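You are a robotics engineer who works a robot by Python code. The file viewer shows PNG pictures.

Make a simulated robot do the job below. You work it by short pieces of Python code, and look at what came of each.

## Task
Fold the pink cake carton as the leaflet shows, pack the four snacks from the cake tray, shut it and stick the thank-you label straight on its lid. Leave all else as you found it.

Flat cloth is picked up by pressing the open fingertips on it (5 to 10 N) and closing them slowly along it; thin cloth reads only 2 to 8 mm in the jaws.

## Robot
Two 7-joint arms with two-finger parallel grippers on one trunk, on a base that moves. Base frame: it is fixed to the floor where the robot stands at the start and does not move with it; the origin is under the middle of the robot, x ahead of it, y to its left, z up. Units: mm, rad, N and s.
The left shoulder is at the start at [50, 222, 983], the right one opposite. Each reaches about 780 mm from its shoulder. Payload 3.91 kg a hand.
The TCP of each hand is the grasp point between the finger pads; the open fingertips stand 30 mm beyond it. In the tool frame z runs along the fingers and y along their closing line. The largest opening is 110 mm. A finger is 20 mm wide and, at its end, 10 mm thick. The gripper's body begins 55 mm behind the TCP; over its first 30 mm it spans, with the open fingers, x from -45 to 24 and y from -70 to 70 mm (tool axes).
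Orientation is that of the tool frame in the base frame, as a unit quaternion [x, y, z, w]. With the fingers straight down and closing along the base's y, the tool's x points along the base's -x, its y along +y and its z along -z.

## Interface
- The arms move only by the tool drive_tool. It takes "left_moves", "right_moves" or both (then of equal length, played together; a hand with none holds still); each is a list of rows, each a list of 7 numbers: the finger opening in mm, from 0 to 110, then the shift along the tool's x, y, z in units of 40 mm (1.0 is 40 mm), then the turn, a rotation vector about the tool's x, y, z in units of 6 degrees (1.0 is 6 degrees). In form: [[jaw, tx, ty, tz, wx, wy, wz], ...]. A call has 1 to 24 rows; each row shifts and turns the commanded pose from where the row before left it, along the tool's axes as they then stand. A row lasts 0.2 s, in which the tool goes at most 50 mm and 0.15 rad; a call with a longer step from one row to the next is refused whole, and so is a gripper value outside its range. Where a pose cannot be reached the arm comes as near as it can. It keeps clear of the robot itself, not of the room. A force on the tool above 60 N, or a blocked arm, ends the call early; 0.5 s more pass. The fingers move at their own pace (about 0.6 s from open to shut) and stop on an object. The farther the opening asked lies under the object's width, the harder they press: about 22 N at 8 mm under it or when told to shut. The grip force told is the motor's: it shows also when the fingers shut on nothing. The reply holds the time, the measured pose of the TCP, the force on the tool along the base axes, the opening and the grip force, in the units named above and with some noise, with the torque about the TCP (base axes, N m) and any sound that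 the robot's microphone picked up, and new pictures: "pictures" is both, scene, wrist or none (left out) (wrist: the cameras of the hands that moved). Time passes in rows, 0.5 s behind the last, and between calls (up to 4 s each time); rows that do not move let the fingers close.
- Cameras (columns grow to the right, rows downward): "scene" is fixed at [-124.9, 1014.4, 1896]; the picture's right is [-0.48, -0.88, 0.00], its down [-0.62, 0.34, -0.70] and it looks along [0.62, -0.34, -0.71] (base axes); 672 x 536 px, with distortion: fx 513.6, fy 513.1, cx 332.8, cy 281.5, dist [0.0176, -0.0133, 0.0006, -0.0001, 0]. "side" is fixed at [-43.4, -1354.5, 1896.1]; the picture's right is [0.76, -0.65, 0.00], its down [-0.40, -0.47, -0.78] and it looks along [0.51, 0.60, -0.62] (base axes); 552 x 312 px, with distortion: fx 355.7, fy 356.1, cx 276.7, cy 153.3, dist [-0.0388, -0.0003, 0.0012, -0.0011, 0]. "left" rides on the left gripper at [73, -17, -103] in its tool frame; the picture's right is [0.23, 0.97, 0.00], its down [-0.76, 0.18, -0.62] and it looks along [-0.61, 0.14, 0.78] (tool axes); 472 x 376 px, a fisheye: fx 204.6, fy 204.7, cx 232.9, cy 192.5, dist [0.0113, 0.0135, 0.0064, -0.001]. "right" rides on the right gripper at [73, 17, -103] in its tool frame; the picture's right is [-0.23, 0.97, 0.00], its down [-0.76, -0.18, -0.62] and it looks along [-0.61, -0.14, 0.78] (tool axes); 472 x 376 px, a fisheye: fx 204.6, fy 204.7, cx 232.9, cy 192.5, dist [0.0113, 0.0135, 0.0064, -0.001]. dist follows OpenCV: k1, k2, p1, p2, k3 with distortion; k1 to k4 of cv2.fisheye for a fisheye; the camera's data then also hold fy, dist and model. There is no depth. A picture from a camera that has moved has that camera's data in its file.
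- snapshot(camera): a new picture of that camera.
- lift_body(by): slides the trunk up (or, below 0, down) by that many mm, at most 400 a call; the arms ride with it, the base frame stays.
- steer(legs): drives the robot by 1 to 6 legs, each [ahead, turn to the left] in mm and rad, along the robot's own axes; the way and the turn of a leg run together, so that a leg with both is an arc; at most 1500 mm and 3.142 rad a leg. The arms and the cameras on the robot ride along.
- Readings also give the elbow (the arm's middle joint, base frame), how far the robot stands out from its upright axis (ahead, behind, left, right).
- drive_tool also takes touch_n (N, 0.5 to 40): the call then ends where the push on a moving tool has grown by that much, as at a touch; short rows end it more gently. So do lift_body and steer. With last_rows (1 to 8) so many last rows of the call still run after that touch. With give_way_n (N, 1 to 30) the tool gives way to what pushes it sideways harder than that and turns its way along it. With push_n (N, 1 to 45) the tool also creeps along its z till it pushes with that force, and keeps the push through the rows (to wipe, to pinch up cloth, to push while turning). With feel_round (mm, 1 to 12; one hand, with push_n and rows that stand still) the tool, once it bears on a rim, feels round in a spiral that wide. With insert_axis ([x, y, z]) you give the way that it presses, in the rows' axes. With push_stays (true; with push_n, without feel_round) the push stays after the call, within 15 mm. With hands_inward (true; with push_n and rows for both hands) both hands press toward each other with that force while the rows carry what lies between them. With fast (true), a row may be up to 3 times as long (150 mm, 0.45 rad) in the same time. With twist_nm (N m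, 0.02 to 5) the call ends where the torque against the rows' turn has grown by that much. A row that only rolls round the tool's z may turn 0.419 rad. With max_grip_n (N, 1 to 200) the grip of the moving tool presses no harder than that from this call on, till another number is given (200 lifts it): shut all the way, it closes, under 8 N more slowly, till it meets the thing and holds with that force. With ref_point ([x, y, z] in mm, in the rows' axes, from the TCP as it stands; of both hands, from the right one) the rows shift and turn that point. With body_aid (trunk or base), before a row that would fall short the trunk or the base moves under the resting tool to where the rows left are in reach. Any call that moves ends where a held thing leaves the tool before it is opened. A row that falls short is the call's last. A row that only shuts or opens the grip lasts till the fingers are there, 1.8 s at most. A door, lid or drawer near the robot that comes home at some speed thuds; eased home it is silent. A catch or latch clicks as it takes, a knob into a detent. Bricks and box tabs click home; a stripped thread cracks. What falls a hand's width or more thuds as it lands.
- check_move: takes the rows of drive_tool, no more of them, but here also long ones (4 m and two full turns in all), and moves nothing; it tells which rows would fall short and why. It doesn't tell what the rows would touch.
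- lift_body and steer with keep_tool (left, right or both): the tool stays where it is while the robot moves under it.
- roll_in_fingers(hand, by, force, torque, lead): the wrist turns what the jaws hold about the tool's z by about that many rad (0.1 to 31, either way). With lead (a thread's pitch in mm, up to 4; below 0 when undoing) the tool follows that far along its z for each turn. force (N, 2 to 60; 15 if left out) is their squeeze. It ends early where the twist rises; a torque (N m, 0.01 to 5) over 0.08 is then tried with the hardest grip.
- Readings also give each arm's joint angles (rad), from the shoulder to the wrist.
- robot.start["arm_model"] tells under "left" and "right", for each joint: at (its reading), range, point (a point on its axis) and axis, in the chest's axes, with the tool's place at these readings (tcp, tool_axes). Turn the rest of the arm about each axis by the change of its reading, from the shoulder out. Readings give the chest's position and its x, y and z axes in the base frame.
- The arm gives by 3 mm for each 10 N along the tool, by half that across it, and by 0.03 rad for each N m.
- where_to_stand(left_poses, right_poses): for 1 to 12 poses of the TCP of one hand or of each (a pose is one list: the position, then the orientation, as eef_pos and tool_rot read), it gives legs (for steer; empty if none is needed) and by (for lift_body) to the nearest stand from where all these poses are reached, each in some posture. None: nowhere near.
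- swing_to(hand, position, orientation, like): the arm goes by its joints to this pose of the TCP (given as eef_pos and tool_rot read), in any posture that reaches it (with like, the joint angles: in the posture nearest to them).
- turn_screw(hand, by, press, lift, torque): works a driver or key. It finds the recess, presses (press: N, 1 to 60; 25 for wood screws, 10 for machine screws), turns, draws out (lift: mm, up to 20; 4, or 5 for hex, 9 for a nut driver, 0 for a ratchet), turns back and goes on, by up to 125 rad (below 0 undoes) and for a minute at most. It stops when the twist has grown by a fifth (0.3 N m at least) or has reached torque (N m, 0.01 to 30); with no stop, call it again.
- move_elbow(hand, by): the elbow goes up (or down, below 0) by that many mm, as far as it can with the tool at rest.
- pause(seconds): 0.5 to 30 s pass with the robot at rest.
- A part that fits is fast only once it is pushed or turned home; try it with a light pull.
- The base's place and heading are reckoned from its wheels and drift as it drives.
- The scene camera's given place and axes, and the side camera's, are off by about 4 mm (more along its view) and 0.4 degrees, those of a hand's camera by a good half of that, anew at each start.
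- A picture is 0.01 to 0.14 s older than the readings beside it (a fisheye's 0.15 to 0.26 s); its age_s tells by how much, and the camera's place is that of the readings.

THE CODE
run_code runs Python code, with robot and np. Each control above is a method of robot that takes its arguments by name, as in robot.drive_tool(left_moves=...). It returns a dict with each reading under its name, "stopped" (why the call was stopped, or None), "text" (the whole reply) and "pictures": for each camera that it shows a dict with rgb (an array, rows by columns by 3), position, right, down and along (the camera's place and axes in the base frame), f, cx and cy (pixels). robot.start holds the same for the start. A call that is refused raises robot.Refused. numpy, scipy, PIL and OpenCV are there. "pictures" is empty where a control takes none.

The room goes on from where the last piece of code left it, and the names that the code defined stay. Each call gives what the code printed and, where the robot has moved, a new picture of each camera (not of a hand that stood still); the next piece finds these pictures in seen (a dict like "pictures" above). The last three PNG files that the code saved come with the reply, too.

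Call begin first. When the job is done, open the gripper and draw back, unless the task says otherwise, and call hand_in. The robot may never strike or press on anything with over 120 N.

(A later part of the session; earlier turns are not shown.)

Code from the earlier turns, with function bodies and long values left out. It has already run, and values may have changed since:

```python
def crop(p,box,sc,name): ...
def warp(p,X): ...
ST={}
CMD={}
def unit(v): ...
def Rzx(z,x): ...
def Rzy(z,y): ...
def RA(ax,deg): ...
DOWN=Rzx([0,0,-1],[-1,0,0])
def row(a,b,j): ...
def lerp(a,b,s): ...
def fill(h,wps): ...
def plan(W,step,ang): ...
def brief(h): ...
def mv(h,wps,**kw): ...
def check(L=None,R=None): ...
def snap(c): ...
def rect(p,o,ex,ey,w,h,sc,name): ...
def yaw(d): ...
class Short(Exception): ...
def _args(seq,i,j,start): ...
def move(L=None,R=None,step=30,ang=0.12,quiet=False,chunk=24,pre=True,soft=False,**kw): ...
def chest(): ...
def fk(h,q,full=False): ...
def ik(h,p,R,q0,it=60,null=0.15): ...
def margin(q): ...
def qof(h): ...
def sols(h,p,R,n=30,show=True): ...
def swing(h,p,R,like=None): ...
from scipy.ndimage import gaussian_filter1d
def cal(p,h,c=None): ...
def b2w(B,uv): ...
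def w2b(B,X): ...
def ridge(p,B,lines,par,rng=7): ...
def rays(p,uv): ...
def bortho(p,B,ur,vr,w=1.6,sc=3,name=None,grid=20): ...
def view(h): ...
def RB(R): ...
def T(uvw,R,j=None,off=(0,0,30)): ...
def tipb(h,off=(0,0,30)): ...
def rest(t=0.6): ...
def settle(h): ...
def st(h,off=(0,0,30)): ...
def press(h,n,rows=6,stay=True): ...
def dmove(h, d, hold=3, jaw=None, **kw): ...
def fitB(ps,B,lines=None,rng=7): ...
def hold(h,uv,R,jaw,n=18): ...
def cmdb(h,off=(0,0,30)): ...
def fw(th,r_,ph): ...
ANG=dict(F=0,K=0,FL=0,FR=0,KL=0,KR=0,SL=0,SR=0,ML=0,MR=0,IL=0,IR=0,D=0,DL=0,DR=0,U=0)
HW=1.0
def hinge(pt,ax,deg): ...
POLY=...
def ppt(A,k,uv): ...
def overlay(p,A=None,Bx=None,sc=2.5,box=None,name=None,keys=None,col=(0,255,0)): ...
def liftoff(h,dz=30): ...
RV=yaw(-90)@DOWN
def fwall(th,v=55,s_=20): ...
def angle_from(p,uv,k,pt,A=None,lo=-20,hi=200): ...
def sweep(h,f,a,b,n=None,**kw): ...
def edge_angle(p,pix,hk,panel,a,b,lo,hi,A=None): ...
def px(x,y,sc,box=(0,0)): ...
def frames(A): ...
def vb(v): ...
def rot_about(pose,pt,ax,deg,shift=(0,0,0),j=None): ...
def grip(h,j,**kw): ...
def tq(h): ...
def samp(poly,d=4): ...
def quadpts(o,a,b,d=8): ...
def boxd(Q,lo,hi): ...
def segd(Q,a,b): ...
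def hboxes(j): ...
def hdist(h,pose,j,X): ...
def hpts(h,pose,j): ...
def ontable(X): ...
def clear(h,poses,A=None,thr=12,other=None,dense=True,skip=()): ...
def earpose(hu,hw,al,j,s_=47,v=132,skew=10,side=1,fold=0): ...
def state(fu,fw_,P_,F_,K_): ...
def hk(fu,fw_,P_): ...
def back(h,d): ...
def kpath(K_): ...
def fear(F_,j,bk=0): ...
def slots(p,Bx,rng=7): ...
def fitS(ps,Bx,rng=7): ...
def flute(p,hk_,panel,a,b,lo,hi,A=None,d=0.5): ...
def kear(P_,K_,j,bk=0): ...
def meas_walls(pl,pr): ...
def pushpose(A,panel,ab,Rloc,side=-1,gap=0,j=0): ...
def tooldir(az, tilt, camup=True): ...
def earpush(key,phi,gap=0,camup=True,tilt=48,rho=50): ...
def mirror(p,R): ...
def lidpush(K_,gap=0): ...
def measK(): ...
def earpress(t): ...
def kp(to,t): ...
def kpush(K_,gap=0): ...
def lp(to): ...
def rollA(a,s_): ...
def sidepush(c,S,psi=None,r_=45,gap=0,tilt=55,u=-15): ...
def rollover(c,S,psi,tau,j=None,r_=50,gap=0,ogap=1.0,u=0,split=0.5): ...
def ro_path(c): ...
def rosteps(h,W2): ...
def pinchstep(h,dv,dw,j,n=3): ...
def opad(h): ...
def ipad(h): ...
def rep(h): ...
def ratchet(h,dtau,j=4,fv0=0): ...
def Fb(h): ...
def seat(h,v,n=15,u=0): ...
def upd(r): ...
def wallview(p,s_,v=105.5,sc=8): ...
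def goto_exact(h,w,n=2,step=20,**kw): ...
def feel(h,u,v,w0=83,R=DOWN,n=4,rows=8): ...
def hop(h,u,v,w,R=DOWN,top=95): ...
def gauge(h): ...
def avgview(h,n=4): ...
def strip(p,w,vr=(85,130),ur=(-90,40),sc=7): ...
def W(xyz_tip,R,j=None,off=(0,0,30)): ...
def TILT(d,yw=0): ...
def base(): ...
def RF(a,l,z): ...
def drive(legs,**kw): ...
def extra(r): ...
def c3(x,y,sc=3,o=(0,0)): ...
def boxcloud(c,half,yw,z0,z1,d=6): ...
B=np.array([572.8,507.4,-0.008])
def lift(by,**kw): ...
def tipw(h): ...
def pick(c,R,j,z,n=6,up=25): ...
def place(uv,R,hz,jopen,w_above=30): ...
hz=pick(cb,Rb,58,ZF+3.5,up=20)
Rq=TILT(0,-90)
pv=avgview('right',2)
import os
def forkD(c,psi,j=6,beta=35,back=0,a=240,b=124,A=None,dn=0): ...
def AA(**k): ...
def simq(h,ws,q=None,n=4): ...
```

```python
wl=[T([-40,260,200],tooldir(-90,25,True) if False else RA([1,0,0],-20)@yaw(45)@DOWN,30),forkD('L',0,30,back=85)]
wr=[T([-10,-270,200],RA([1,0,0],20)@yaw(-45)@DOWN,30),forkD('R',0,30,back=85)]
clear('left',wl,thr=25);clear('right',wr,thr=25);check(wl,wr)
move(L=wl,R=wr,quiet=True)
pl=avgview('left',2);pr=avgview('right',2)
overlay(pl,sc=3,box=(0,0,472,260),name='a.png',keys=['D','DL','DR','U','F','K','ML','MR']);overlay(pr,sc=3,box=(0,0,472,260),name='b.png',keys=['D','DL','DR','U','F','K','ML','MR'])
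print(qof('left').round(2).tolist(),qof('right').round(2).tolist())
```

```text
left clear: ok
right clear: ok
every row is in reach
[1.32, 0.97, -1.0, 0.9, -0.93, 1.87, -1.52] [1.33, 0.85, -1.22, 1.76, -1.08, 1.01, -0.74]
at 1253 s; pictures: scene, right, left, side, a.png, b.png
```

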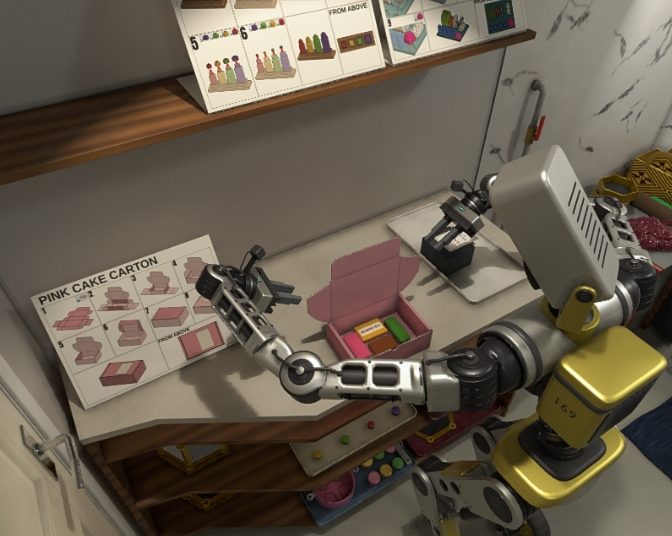

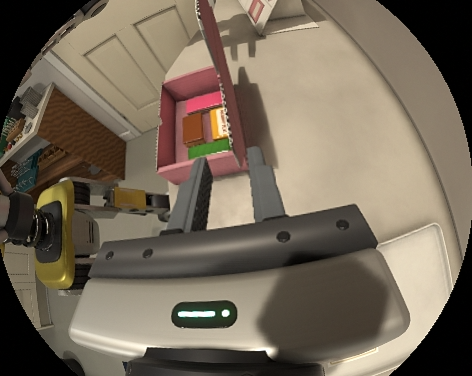

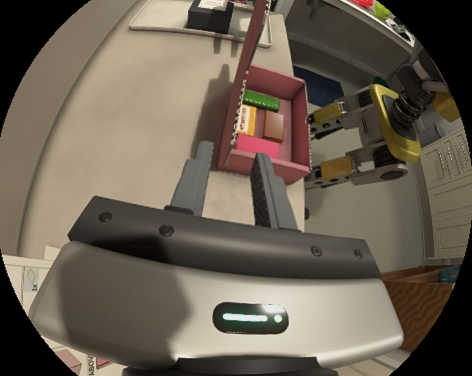

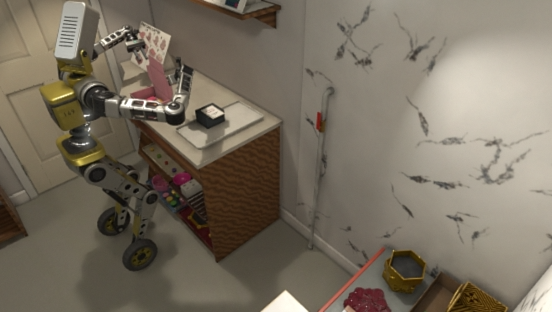

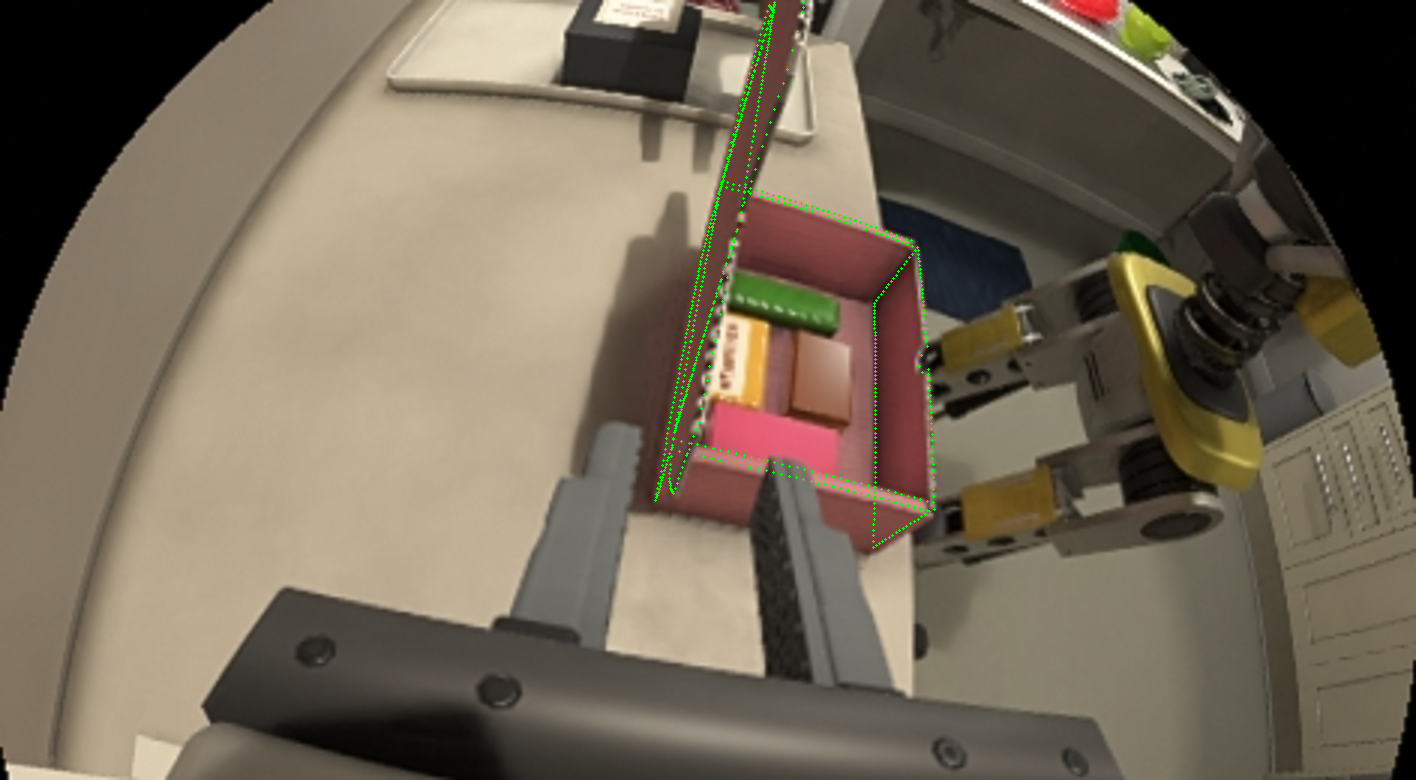

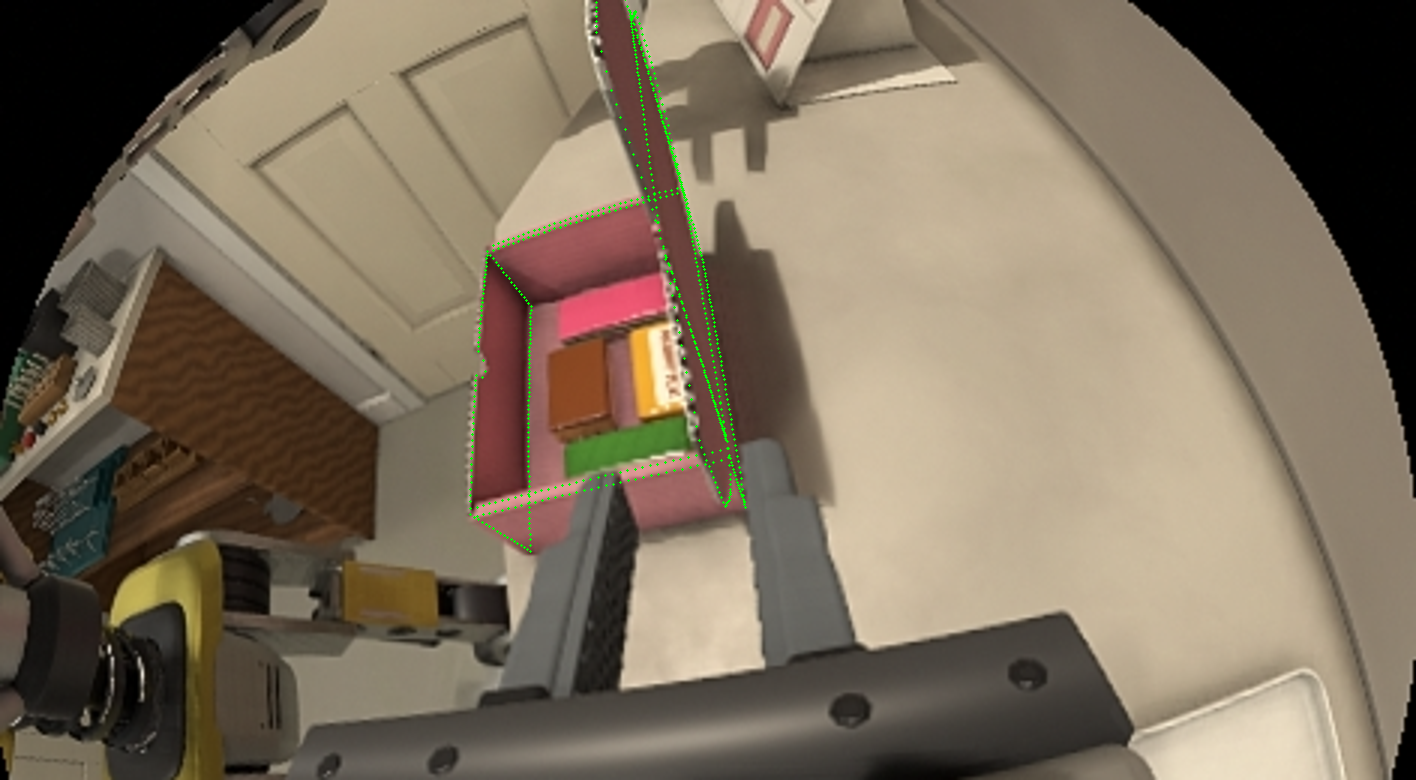

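```python
def forkD(c,psi,j=6,beta=35,back=0,a=241,b=126,A=None,dn=0):
    s_=1 if c=='L' else -1
    A=dict(A or ANG);A['D'+c]=psi;M=frames(A)['D'+c][:3,:3]
    be=np.radians(beta);z=M@np.array([-np.sin(be),-s_*np.cos(be),0]);x=M@np.array([np.cos(be),-s_*np.sin(be),0])
    return T(ppt(A,'D'+c,(a,s_*b))-z*back+M[:,2]*dn,Rzx(z,x),j)
move(L=[forkD('L',0,30)],R=[forkD('R',0,30)],step=10,quiet=True)
goto_exact('left',forkD('L',0,30)); goto_exact('right',forkD('R',0,30))
print(ppt(ANG,'DL',(241,126)),ppt(ANG,'DR',(241,-126))); st('left'); st('right')
def setjaw(h,j,n=4):
    for k in range(3):
        r=mv(h,[(None,None,j)]*n,quiet=True,pre=False,soft=True)
        if not r['stopped']: break
        print(r['stopped'])
    st(h)
setjaw('left',12);setjaw('right',12);setjaw('left',6);setjaw('right',6)
```

```text
[ 77.8 126.  168. ] [  77.8 -126.   168. ]
l tip [ 77.6 125.8 167. ] F [-0.   0.  -0.2] open 29.8 grip 0.2
r tip [  77.4 -125.7  167.2] F [ 0.1 -0.2 -0.2] open 29.6 grip 0.1
l tip [ 77.6 125.8 167. ] F [0.1 0.  0.1] open 12.1 grip 0.0
r tip [  77.4 -125.7  167.2] F [-0.1 -0.  -0.1] open 11.5 grip 0.1
l tip [ 77.6 125.8 167.1] F [0.  0.1 0.1] open 6.0 grip 0.2
r tip [  77.5 -125.7  167.2] F [-0.2  0.2 -0.1] open 5.3 grip 0.0
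at 1266 s; pictures: scene, right, left, side
```

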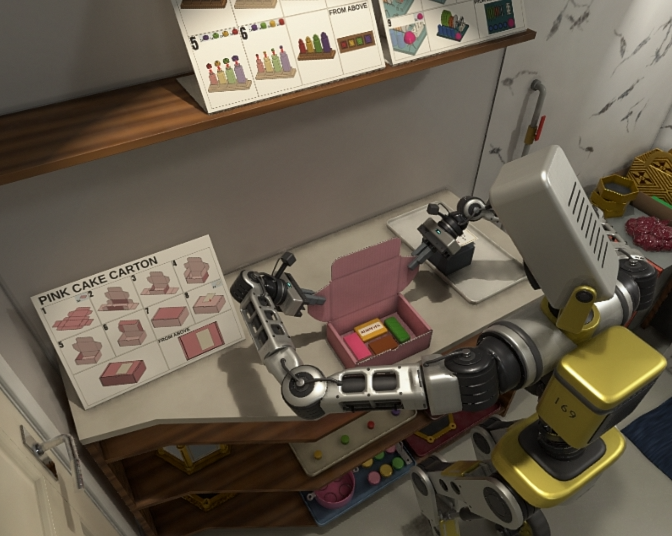

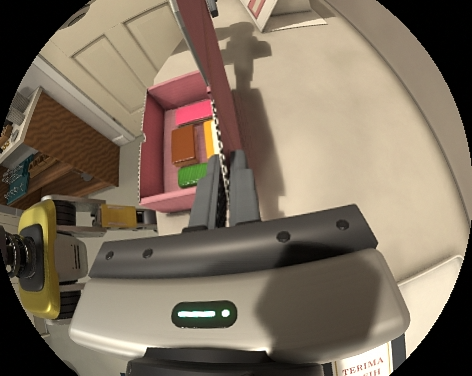

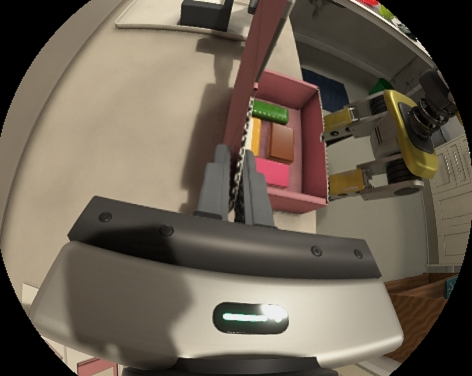

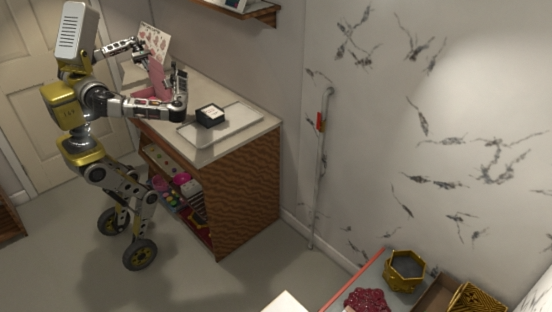

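```python
def foldD(h,psis,j=6,**kw):
    c=h[0].upper()
    for ps in psis:
        r=mv(h,[forkD(c,p,None,**kw) for p in ps],step=12,ang=0.07,quiet=True,soft=True); rest(0.5)
        if r['stopped']: print(r['stopped'])
        M=np.array(ST[h+'_ft_torque'])
        print(ps[-1],'err',(tipw(h)-(forkD(c,ps[-1],**kw)[0]+30*forkD(c,ps[-1],**kw)[1][:,2])).round(1),'F',Fb('left'),Fb('right'),'Mz',M[2],'open',ST[h+'_opening'],ST[h+'_grip_force'])
        if r['stopped'] and 'left the tool' not in r['stopped']: raise Short('stop')
        if max(np.linalg.norm(Fb('left')),np.linalg.norm(Fb('right')))>8: raise Short('force')
foldD('right',[(5,10,15),(20,25,30),(35,40,45),(50,55,60),(65,70,75)])
ANG['DR']=70
pr=avgview('right',2);overlay(pr,sc=3,box=(0,0,472,260),name='b.png',keys=['D','DL','DR','U','F','K','ML','MR'])
```

```text
15 err [ 0.7 -1.2  0.7] F [0.3 0.1 0.1] [ 0.2 -0.3 -0.5] Mz 0.03 open 6.1 1.9
30 err [-0.2 -0.9  0.7] F [ 0.6  0.1 -0.1] [-1.  -0.2 -0.4] Mz 0.1 open 6.5 2.8
45 err [ 0.7 -0.6  1.1] F [1.2 0.  0.1] [-1.1  0.1 -0.6] Mz 0.14 open 6.7 3.8
60 err [1.2 1.2 2.1] F [ 0.4 -0.  -0.1] [-0.7 -0.3  0.1] Mz 0.14 open 6.1 2.1
75 err [ 0.6 -0.7  2. ] F [ 0.1 -0.   0.2] [-0.7  0.5 -0.2] Mz 0.09 open 6.1 2.2
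at 1277 s; pictures: scene, right, side, b.png
```

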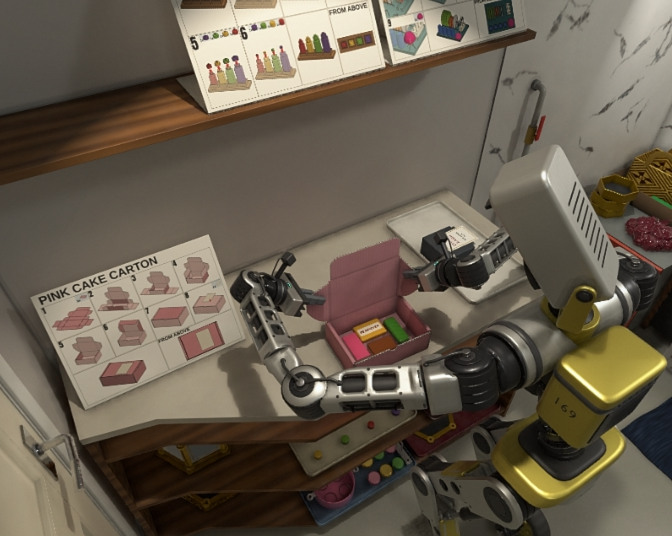

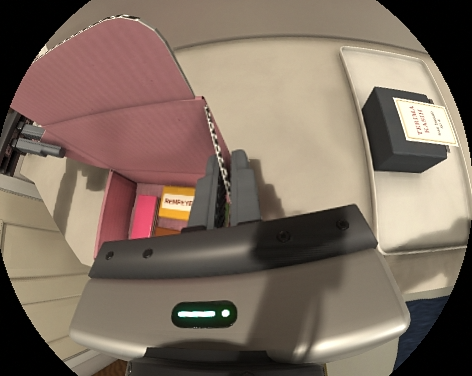

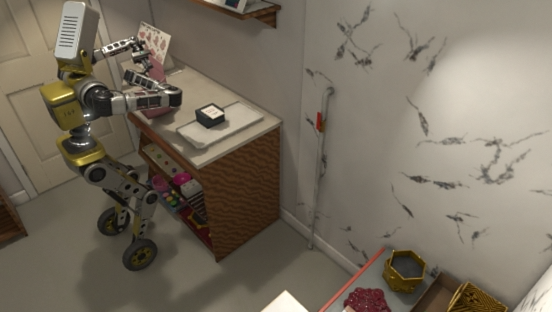

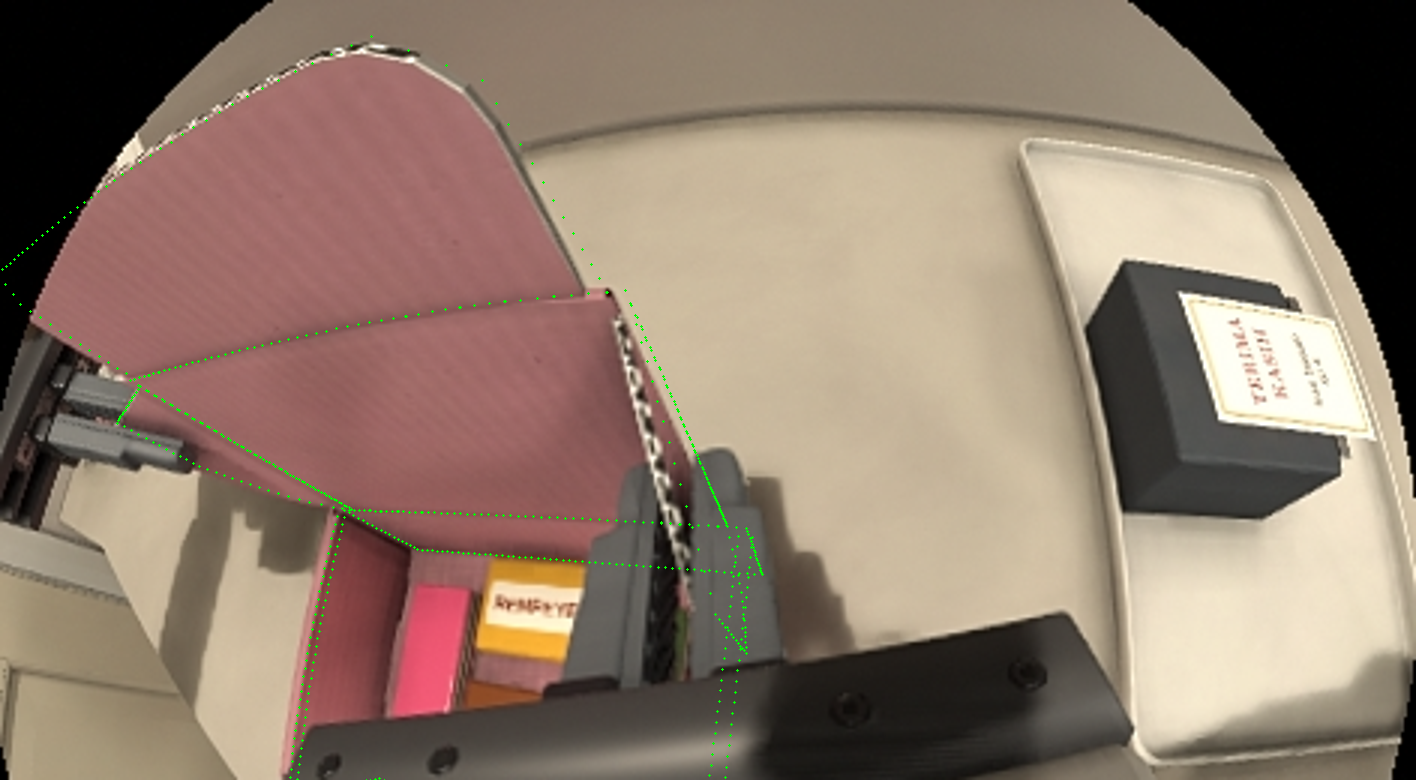

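```python
foldD('right',[(80,85,90),(95,100,105),(110,115),(120,124),(115,105,95,86)])
setjaw('right',24)
pr=avgview('right',2);ANG['DR']=86;overlay(pr,sc=3,box=(0,0,472,260),name='b.png',keys=['D','DL','DR','U','F','K','ML','MR'])
```

```text
90 err [-0.6 -1.2  0.6] F [ 0.4 -0.   0.2] [-0.5  0.2  1.9] Mz 0.11 open 6.1 2.4
105 err [ 1.8 -1.7  0.7] F [ 0.6 -0.   0.6] [-0.3 -0.2  0.4] Mz 0.09 open 6.0 1.8
stopped in row 2 (right hand): the held thing left the tool; the commanded pose is now the measured one
115 err [-1.  -4.3  0.8] F [ 0.2  0.1 -0.1] [-0.6 -0.5  0.3] Mz 0.04 open 5.9 1.3
124 err [ 0.8 -1.3 -0.3] F [ 0.  -0.4 -0.4] [-0.1 -0.2 -1.7] Mz 0.06 open 5.9 1.8
86 err [ 0.2  0.1 -0.9] F [0.4 0.3 0.1] [-0.3 -0.   0. ] Mz 0.02 open 5.3 0.0
r tip [  54.1 -103.6  167.6] F [ 0.1 -0.   0.1] open 24.3 grip 0.0
at 1289 s; pictures: scene, right, side, b.png
```

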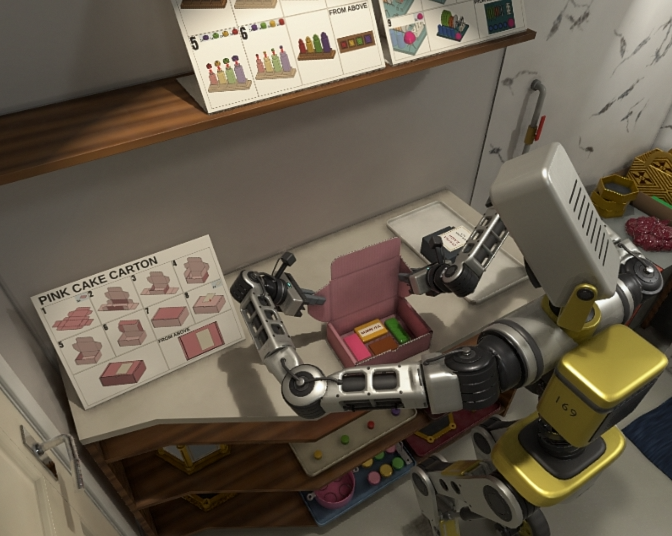

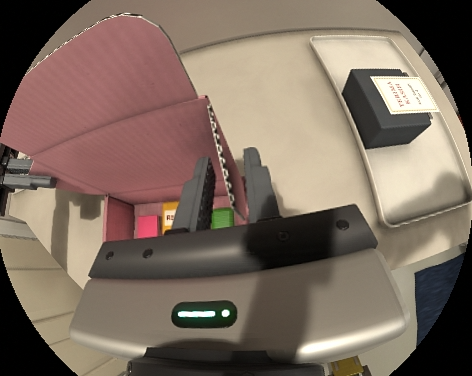

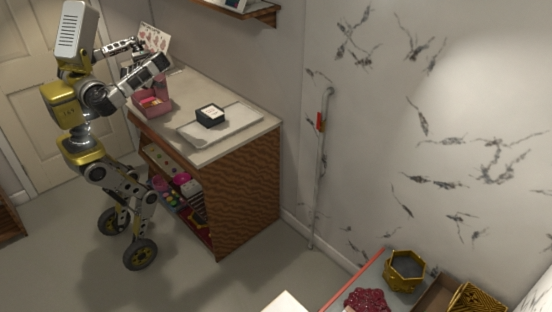

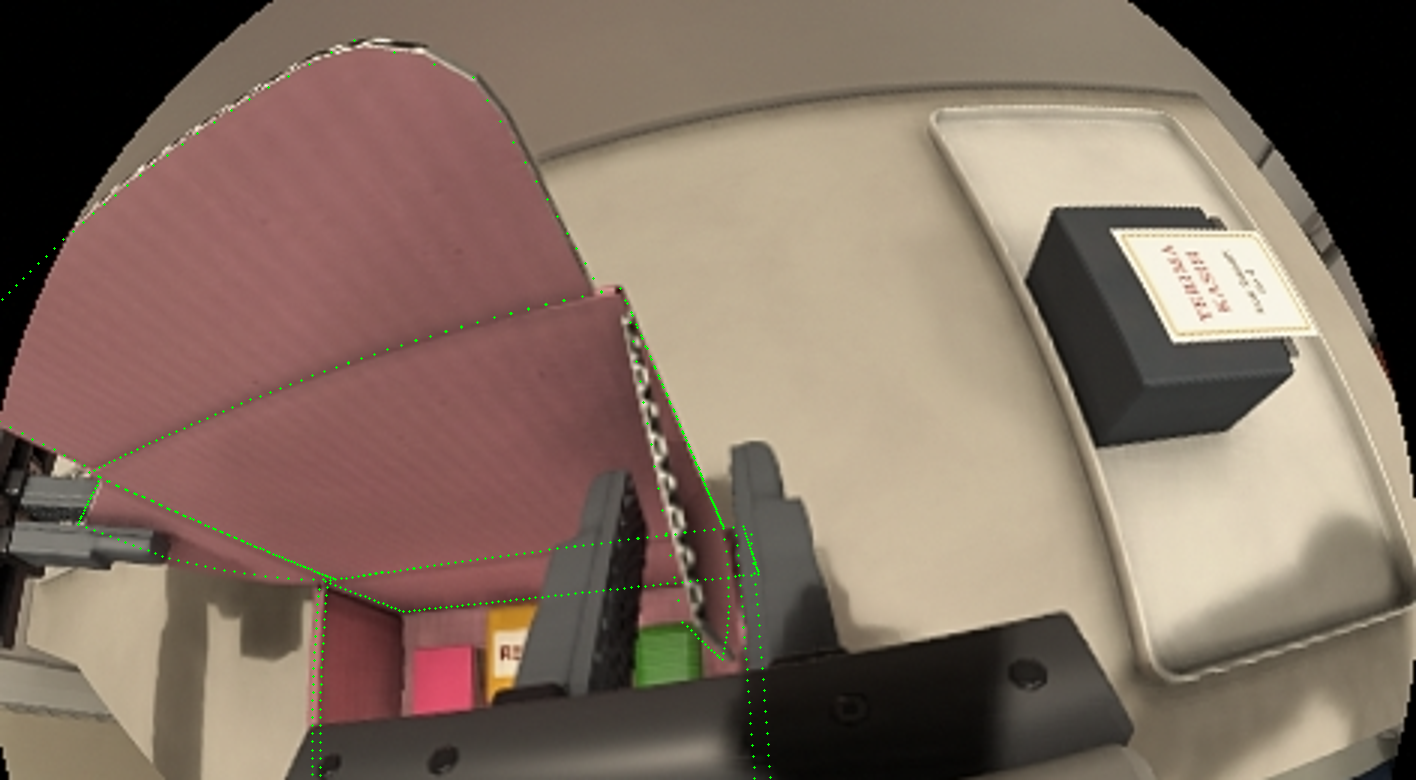

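```python
def edgefit(p,panel,a,b,A=None,rng=6,nseg=3):
    # offset of the fluted edge along the panel's normal (mm, + = inner side), per segment
    A=A or ANG;n=int(np.linalg.norm(np.subtract(b,a))*3);pts=np.array(a,float)+np.linspace(0,1,n)[:,None]*(np.array(b,float)-a)
    X=ppt(A,panel,pts);N=frames(A)[panel][:3,2];ds=np.arange(-rng,rng,0.2)
    g=warp(p,b2w(B,X[None]+ds[:,None,None]*N)).astype(float)
    # whiteness/darkness relative to pink
    sat=(g[...,0]-g[...,1])/(g[...,0]+g[...,1]+20); e=np.clip(np.median(sat)-sat,0,None)
    out=[]
    for s in np.array_split(np.arange(n),nseg):
        E=gaussian_filter1d(e[:,s].mean(1),2);k=E.argmax();m=(E>0.5*E[k])&(abs(ds-ds[k])<2.5)
        out.append(round(float((ds[m]*E[m]).sum()/E[m].sum()),2))
    return out,g.astype(np.uint8)
o,g=edgefit(pr,'DR',(286,-105),(267,-163)); print(o); crop(g,(0,0,g.shape[1],g.shape[0]),5,'a.png')
print(flute(pr,'DR','DR',(280,-123),(267,-163),75,95))
```

```text
[-4.89, -1.3, -2.89]
(82.2, 50.3, 7.2)
at 1289 s; pictures: a.png
```

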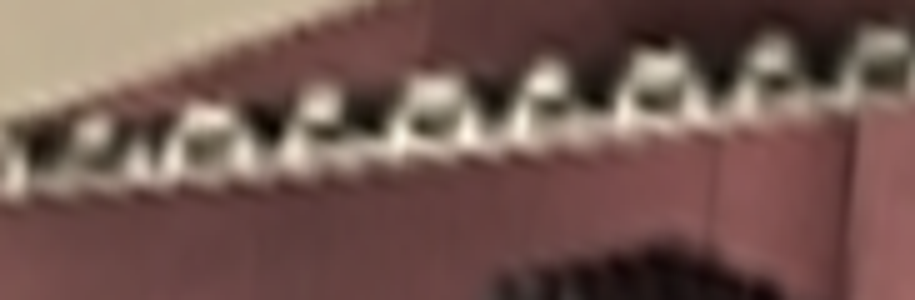

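```python
check(None,[forkD('R',p) for p in (100,115,131)])
setjaw('right',6)
foldD('right',[(95,105),(115,120),(125,130.5),(120,110,100,89)])
setjaw('right',24)
ANG['DR']=88;pr=avgview('right',2)
o,g=edgefit(pr,'DR',(286,-105),(267,-163)); print(o); crop(g,(0,0,g.shape[1],g.shape[0]),5,'a.png')
print(flute(pr,'DR','DR',(280,-123),(267,-163),75,95))
```

```text
every row is in reach
r tip [  54.1 -103.7  167.6] F [ 0.  -0.2  0.1] open 6.5 grip 0.5
105 err [ 1.6 -0.6  0. ] F [0.3 0.2 0. ] [-0.2 -0.9  0.2] Mz 0.04 open 6.8 0.5
120 err [ 0.4 -0.4 -0.1] F [ 0.3 -0.1  0. ] [-0.3 -0.2  0.1] Mz 0.03 open 2.9 10.4
130.5 err [-0.3 -1.1  0.2] F [ 0.4 -0.1 -0.1] [ 0.4 -0.5  0.3] Mz 0.05 open 5.9 1.3
89 err [ 1.8 -0.6  0.7] F [ 0.2  0.3 -0.1] [-0.1  0.2  0.1] Mz 0.06 open 5.4 0.2
r tip [  55.6 -103.   169.2] F [0.1 0.  0.2] open 24.4 grip 0.1
[-4.83, 0.73, 0.07]
(87.7, 51.5, 8.7)
at 1301 s; pictures: scene, right, side, a.png
```

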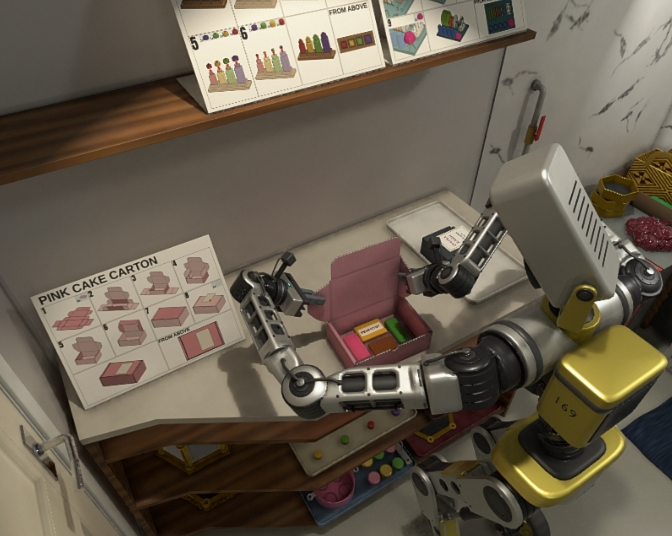

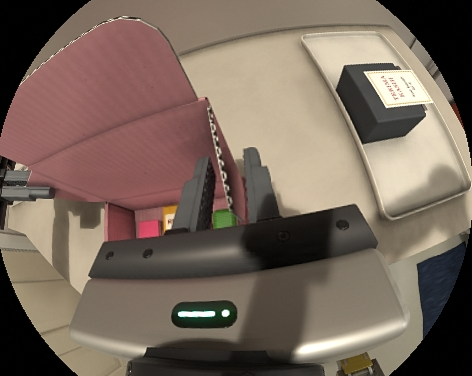

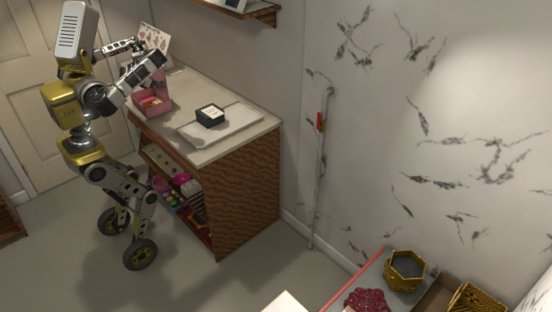

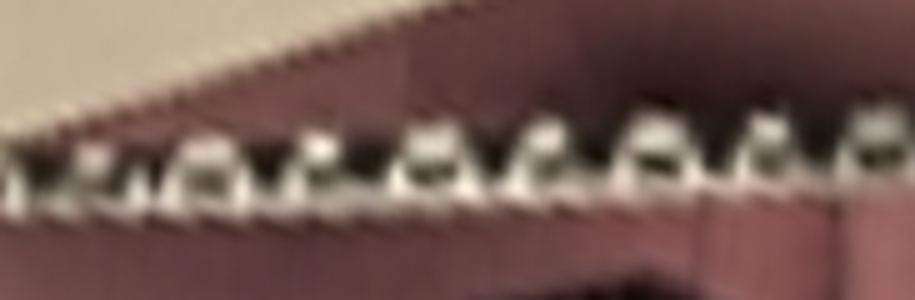

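```python
ANG['DR']=86.6
def forkU(ang,j=6,r=24,v=-72,back=0,A=None):
    A=dict(A or ANG);A['U']=ang;M=frames(A)['U'][:3,:3]
    z=M@np.array([-1.,0,0]);x=np.array([0,1.,0])
    return T(ppt(A,'U',(292+r,v))-z*back,Rzx(z,x),j)
w0=[forkD('R',87,24,back=75)]
w1=[T([-20,-150,300],RV,30),forkU(0,30,r=85)]
clear('right',w0+w1+[forkU(0,30,r=-10)],thr=20,other=True)
check(None,w0+w1+[forkU(0,30,r=-10),forkU(0,6),forkU(40),forkU(80),forkU(110)])
mv('right',w0,quiet=True,step=12); mv('right',w1,quiet=True); goto_exact('right',w1[-1])
pr=avgview('right',2);overlay(pr,sc=3,box=(0,0,472,260),name='b.png',keys=['D','DL','DR','U','F','K','ML','MR'])
print(qof('right').round(2).tolist())
```

```text
right clear: f+-DR 9.8 @0 | f--DR 12.7 @0 | f+-U 15.0 @3 | f--U 15.0 @3 | f+-D 15.0 @3 | f--D 15.0 @3 | body-U 4.0 @3
right hand would fall short: row 8 (row 8: joint 2, 6 at its end (1 is at the shoulder); short by 12.0 mm and 0.227 rad; another posture of the arm reaches the last pose; with body_aid the robot looks for a place from which the rows are in reach)
[1.98, -0.19, -1.52, 0.75, -1.24, 1.86, -0.5]
at 1311 s; pictures: scene, right, side, b.png
```

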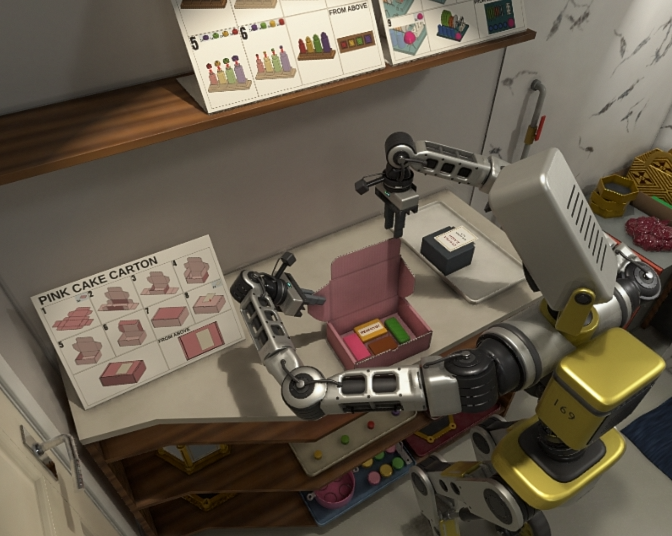

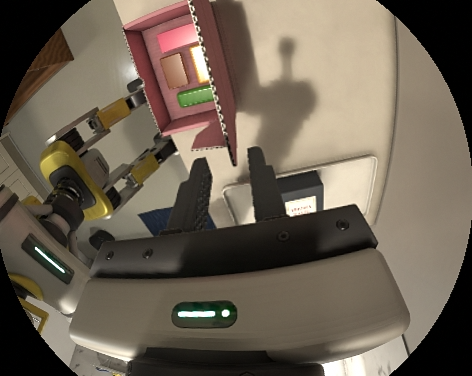

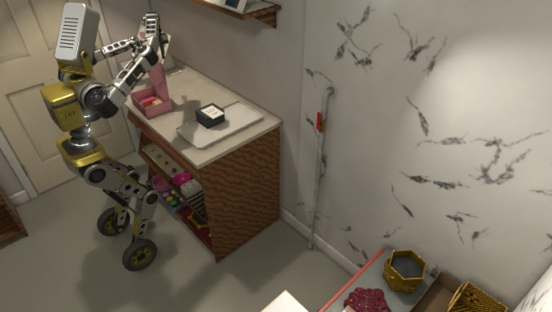

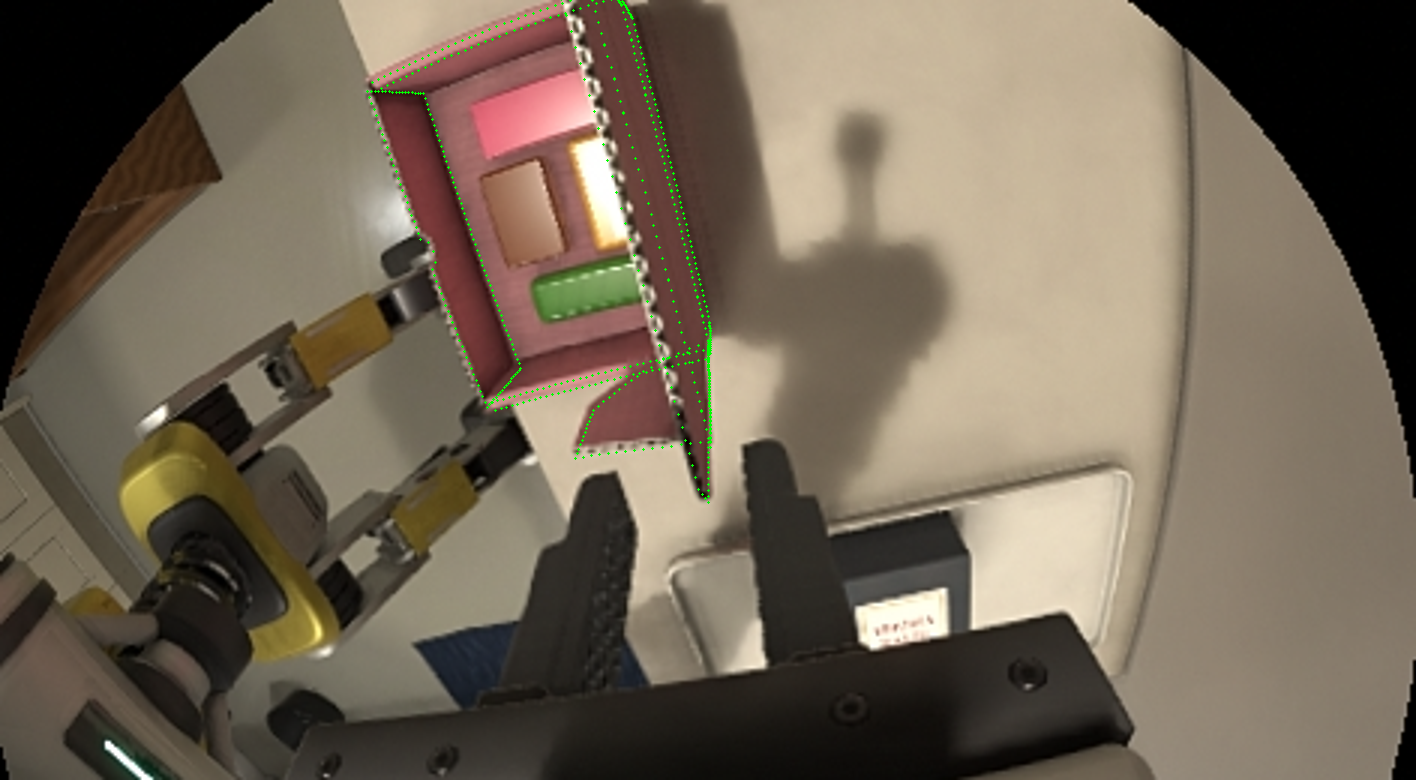

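```python
mv('right',[forkU(0,30,r=-4)],quiet=True,step=10); goto_exact('right',forkU(0,30,r=-4))
setjaw('right',12);setjaw('right',6)
ps=(0,30,60,90,110,131)
clear('left',[forkD('L',p) for p in ps],[AA(DL=p) for p in ps],thr=25,skip=('DL',),other=True)
check([forkD('L',p) for p in ps],None)
foldD('left',[(5,10,15),(20,25,30),(35,40,45),(50,55,60),(65,70,75),(80,85,90)])
ANG['DL']=85
pl=avgview('left',2);overlay(pl,sc=3,box=(0,0,472,260),name='b.png',keys=['D','DL','DR','U','F','K','ML','MR'])
```

```text
r tip [ 78.6 -71.8 215.9] F [0.  0.  0.1] open 12.4 grip 0.0
r tip [ 78.6 -71.8 215.9] F [-0.2 -0.1  0.1] open 6.4 grip 0.0
left clear: f+-D 5.8 @5 | f--D 15.9 @5 | body-U 23.6 @5
every row is in reach
15 err [1.1 0.4 0.2] F [-0.6 -0.5  0.4] [ 0.3  0.1 -0.3] Mz -0.08 open 6.7 1.0
30 err [ 0.2  1.3 -1.5] F [-0.9  0.4  0.6] [-0.2 -0.2 -0.1] Mz -0.12 open 7.0 2.3
45 err [ 0.9 -0.4  1.4] F [-0.6 -0.3  0.3] [ 0.3 -0.  -0.3] Mz -0.17 open 7.2 2.9
60 err [ 0.7 -0.5 -0.1] F [-0.4  1.2  0.8] [ 0.1  0.2 -0.1] Mz -0.05 open 6.7 1.4
75 err [ 2.4 -0.6 -0.6] F [-0.6  0.8  0.1] [ 0.8 -0.2  0.2] Mz -0.08 open 6.8 1.2
90 err [ 1.9 -1.1  1.3] F [-0.6  0.7 -1.4] [ 1.1 -0.5  0.5] Mz -0.07 open 6.7 1.1
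at 1331 s; pictures: scene, right, left, side, b.png
```

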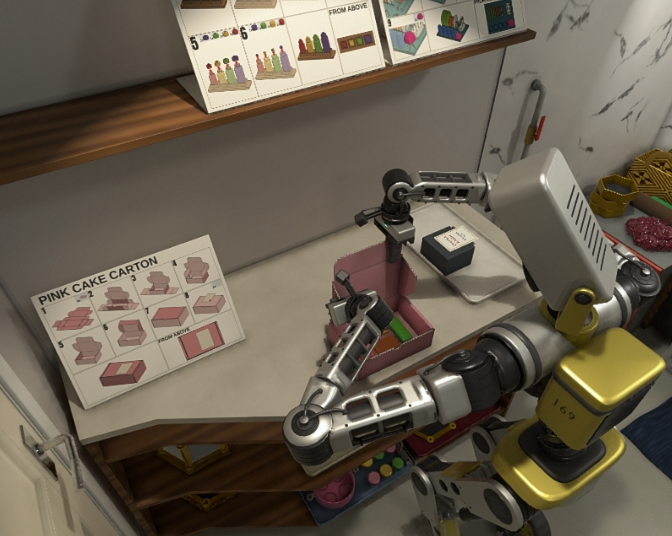

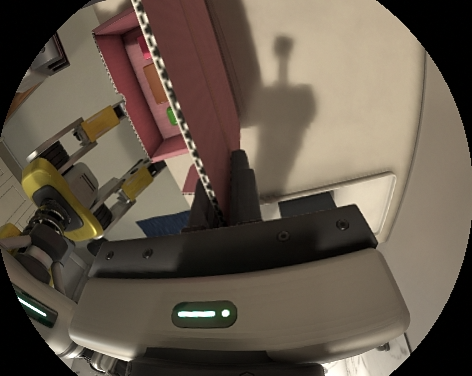

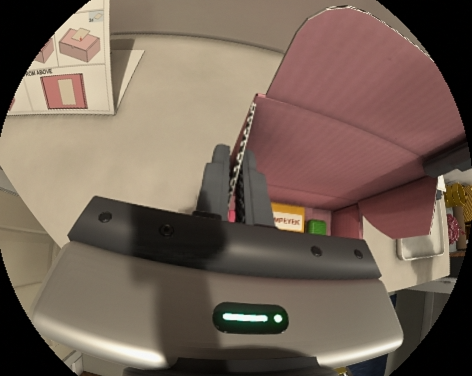

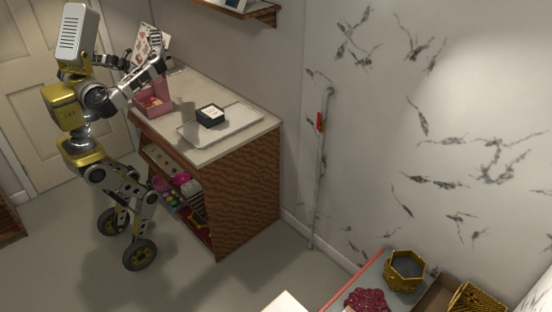

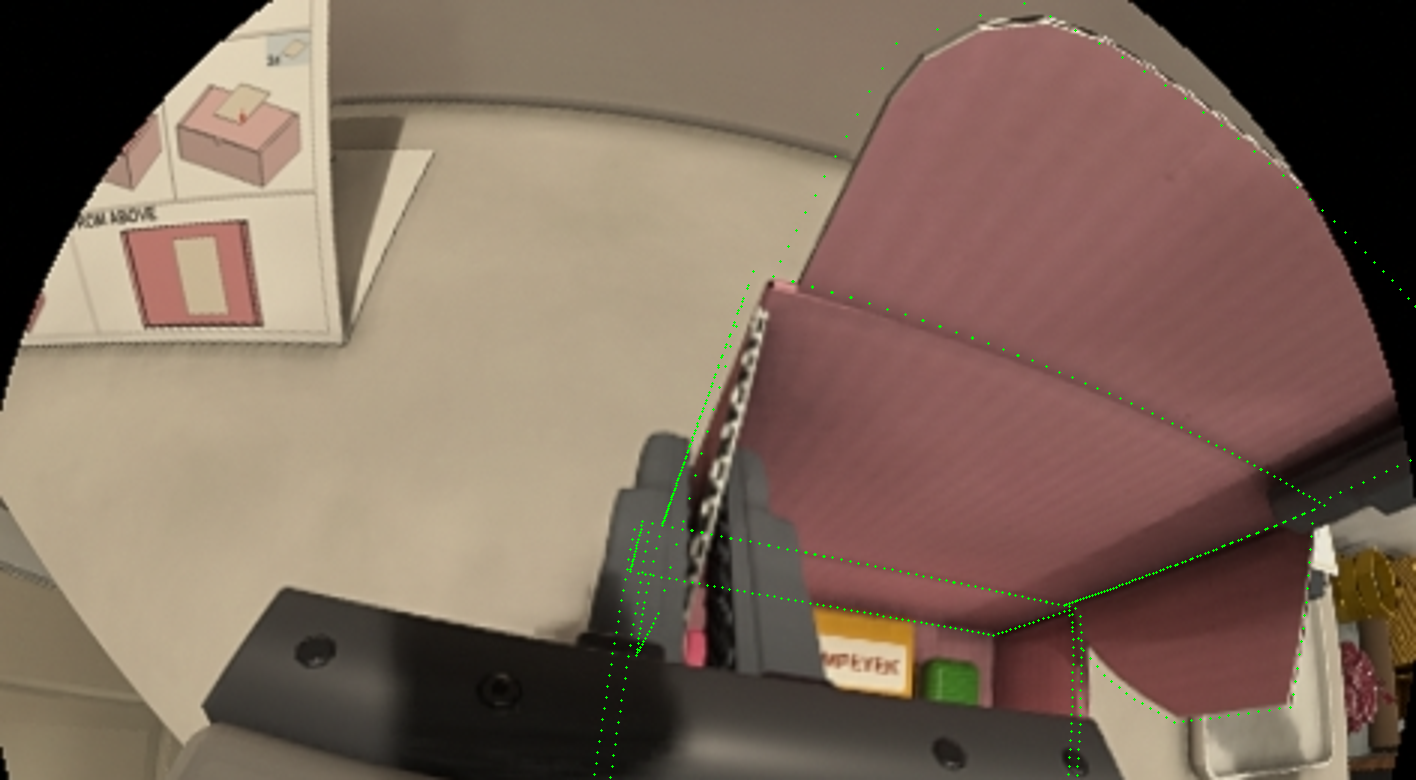

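```python
foldD('left',[(95,100,105),(110,115),(120,125),(128,131),(120,110,100,89)])
setjaw('left',24)
ANG['DL']=88;pl=avgview('left',2)
o,g=edgefit(pl,'DL',(286,105),(267,163)); print(o); crop(g,(0,0,g.shape[1],g.shape[0]),5,'a.png')
overlay(pl,sc=3,box=(0,0,472,260),name='b.png',keys=['D','DL','DR','U','F','K','ML','MR'])
```

```text
105 err [1.6 1.3 1. ] F [0.1 0.5 0.2] [0.2 0.3 0.4] Mz -0.01 open 6.4 0.4
115 err [ 1.4 -1.3 -0.8] F [-0.1  0.4  0.3] [-0.1 -0.3  0.1] Mz -0.06 open 6.5 1.2
125 err [2.1 0.4 0.2] F [-0.5 -0.7  0.4] [0.8 0.3 0.1] Mz -0.09 open 6.8 2.0
131 err [ 2.9  0.1 -0.4] F [-0.5 -0.   0.1] [ 0.3  0.  -0.2] Mz -0.02 open 6.8 1.8
89 err [ 1.  -0.9  0.7] F [ 0.1 -0.3 -0.1] [0.2 0.1 0.1] Mz -0.01 open 6.1 0.3
l tip [ 54.8 101.5 169.2] F [ 0.2 -0.2  0. ] open 24.3 grip 0.0
[2.25, 1.32, -0.01]
at 1343 s; pictures: scene, left, side, a.png, b.png
```

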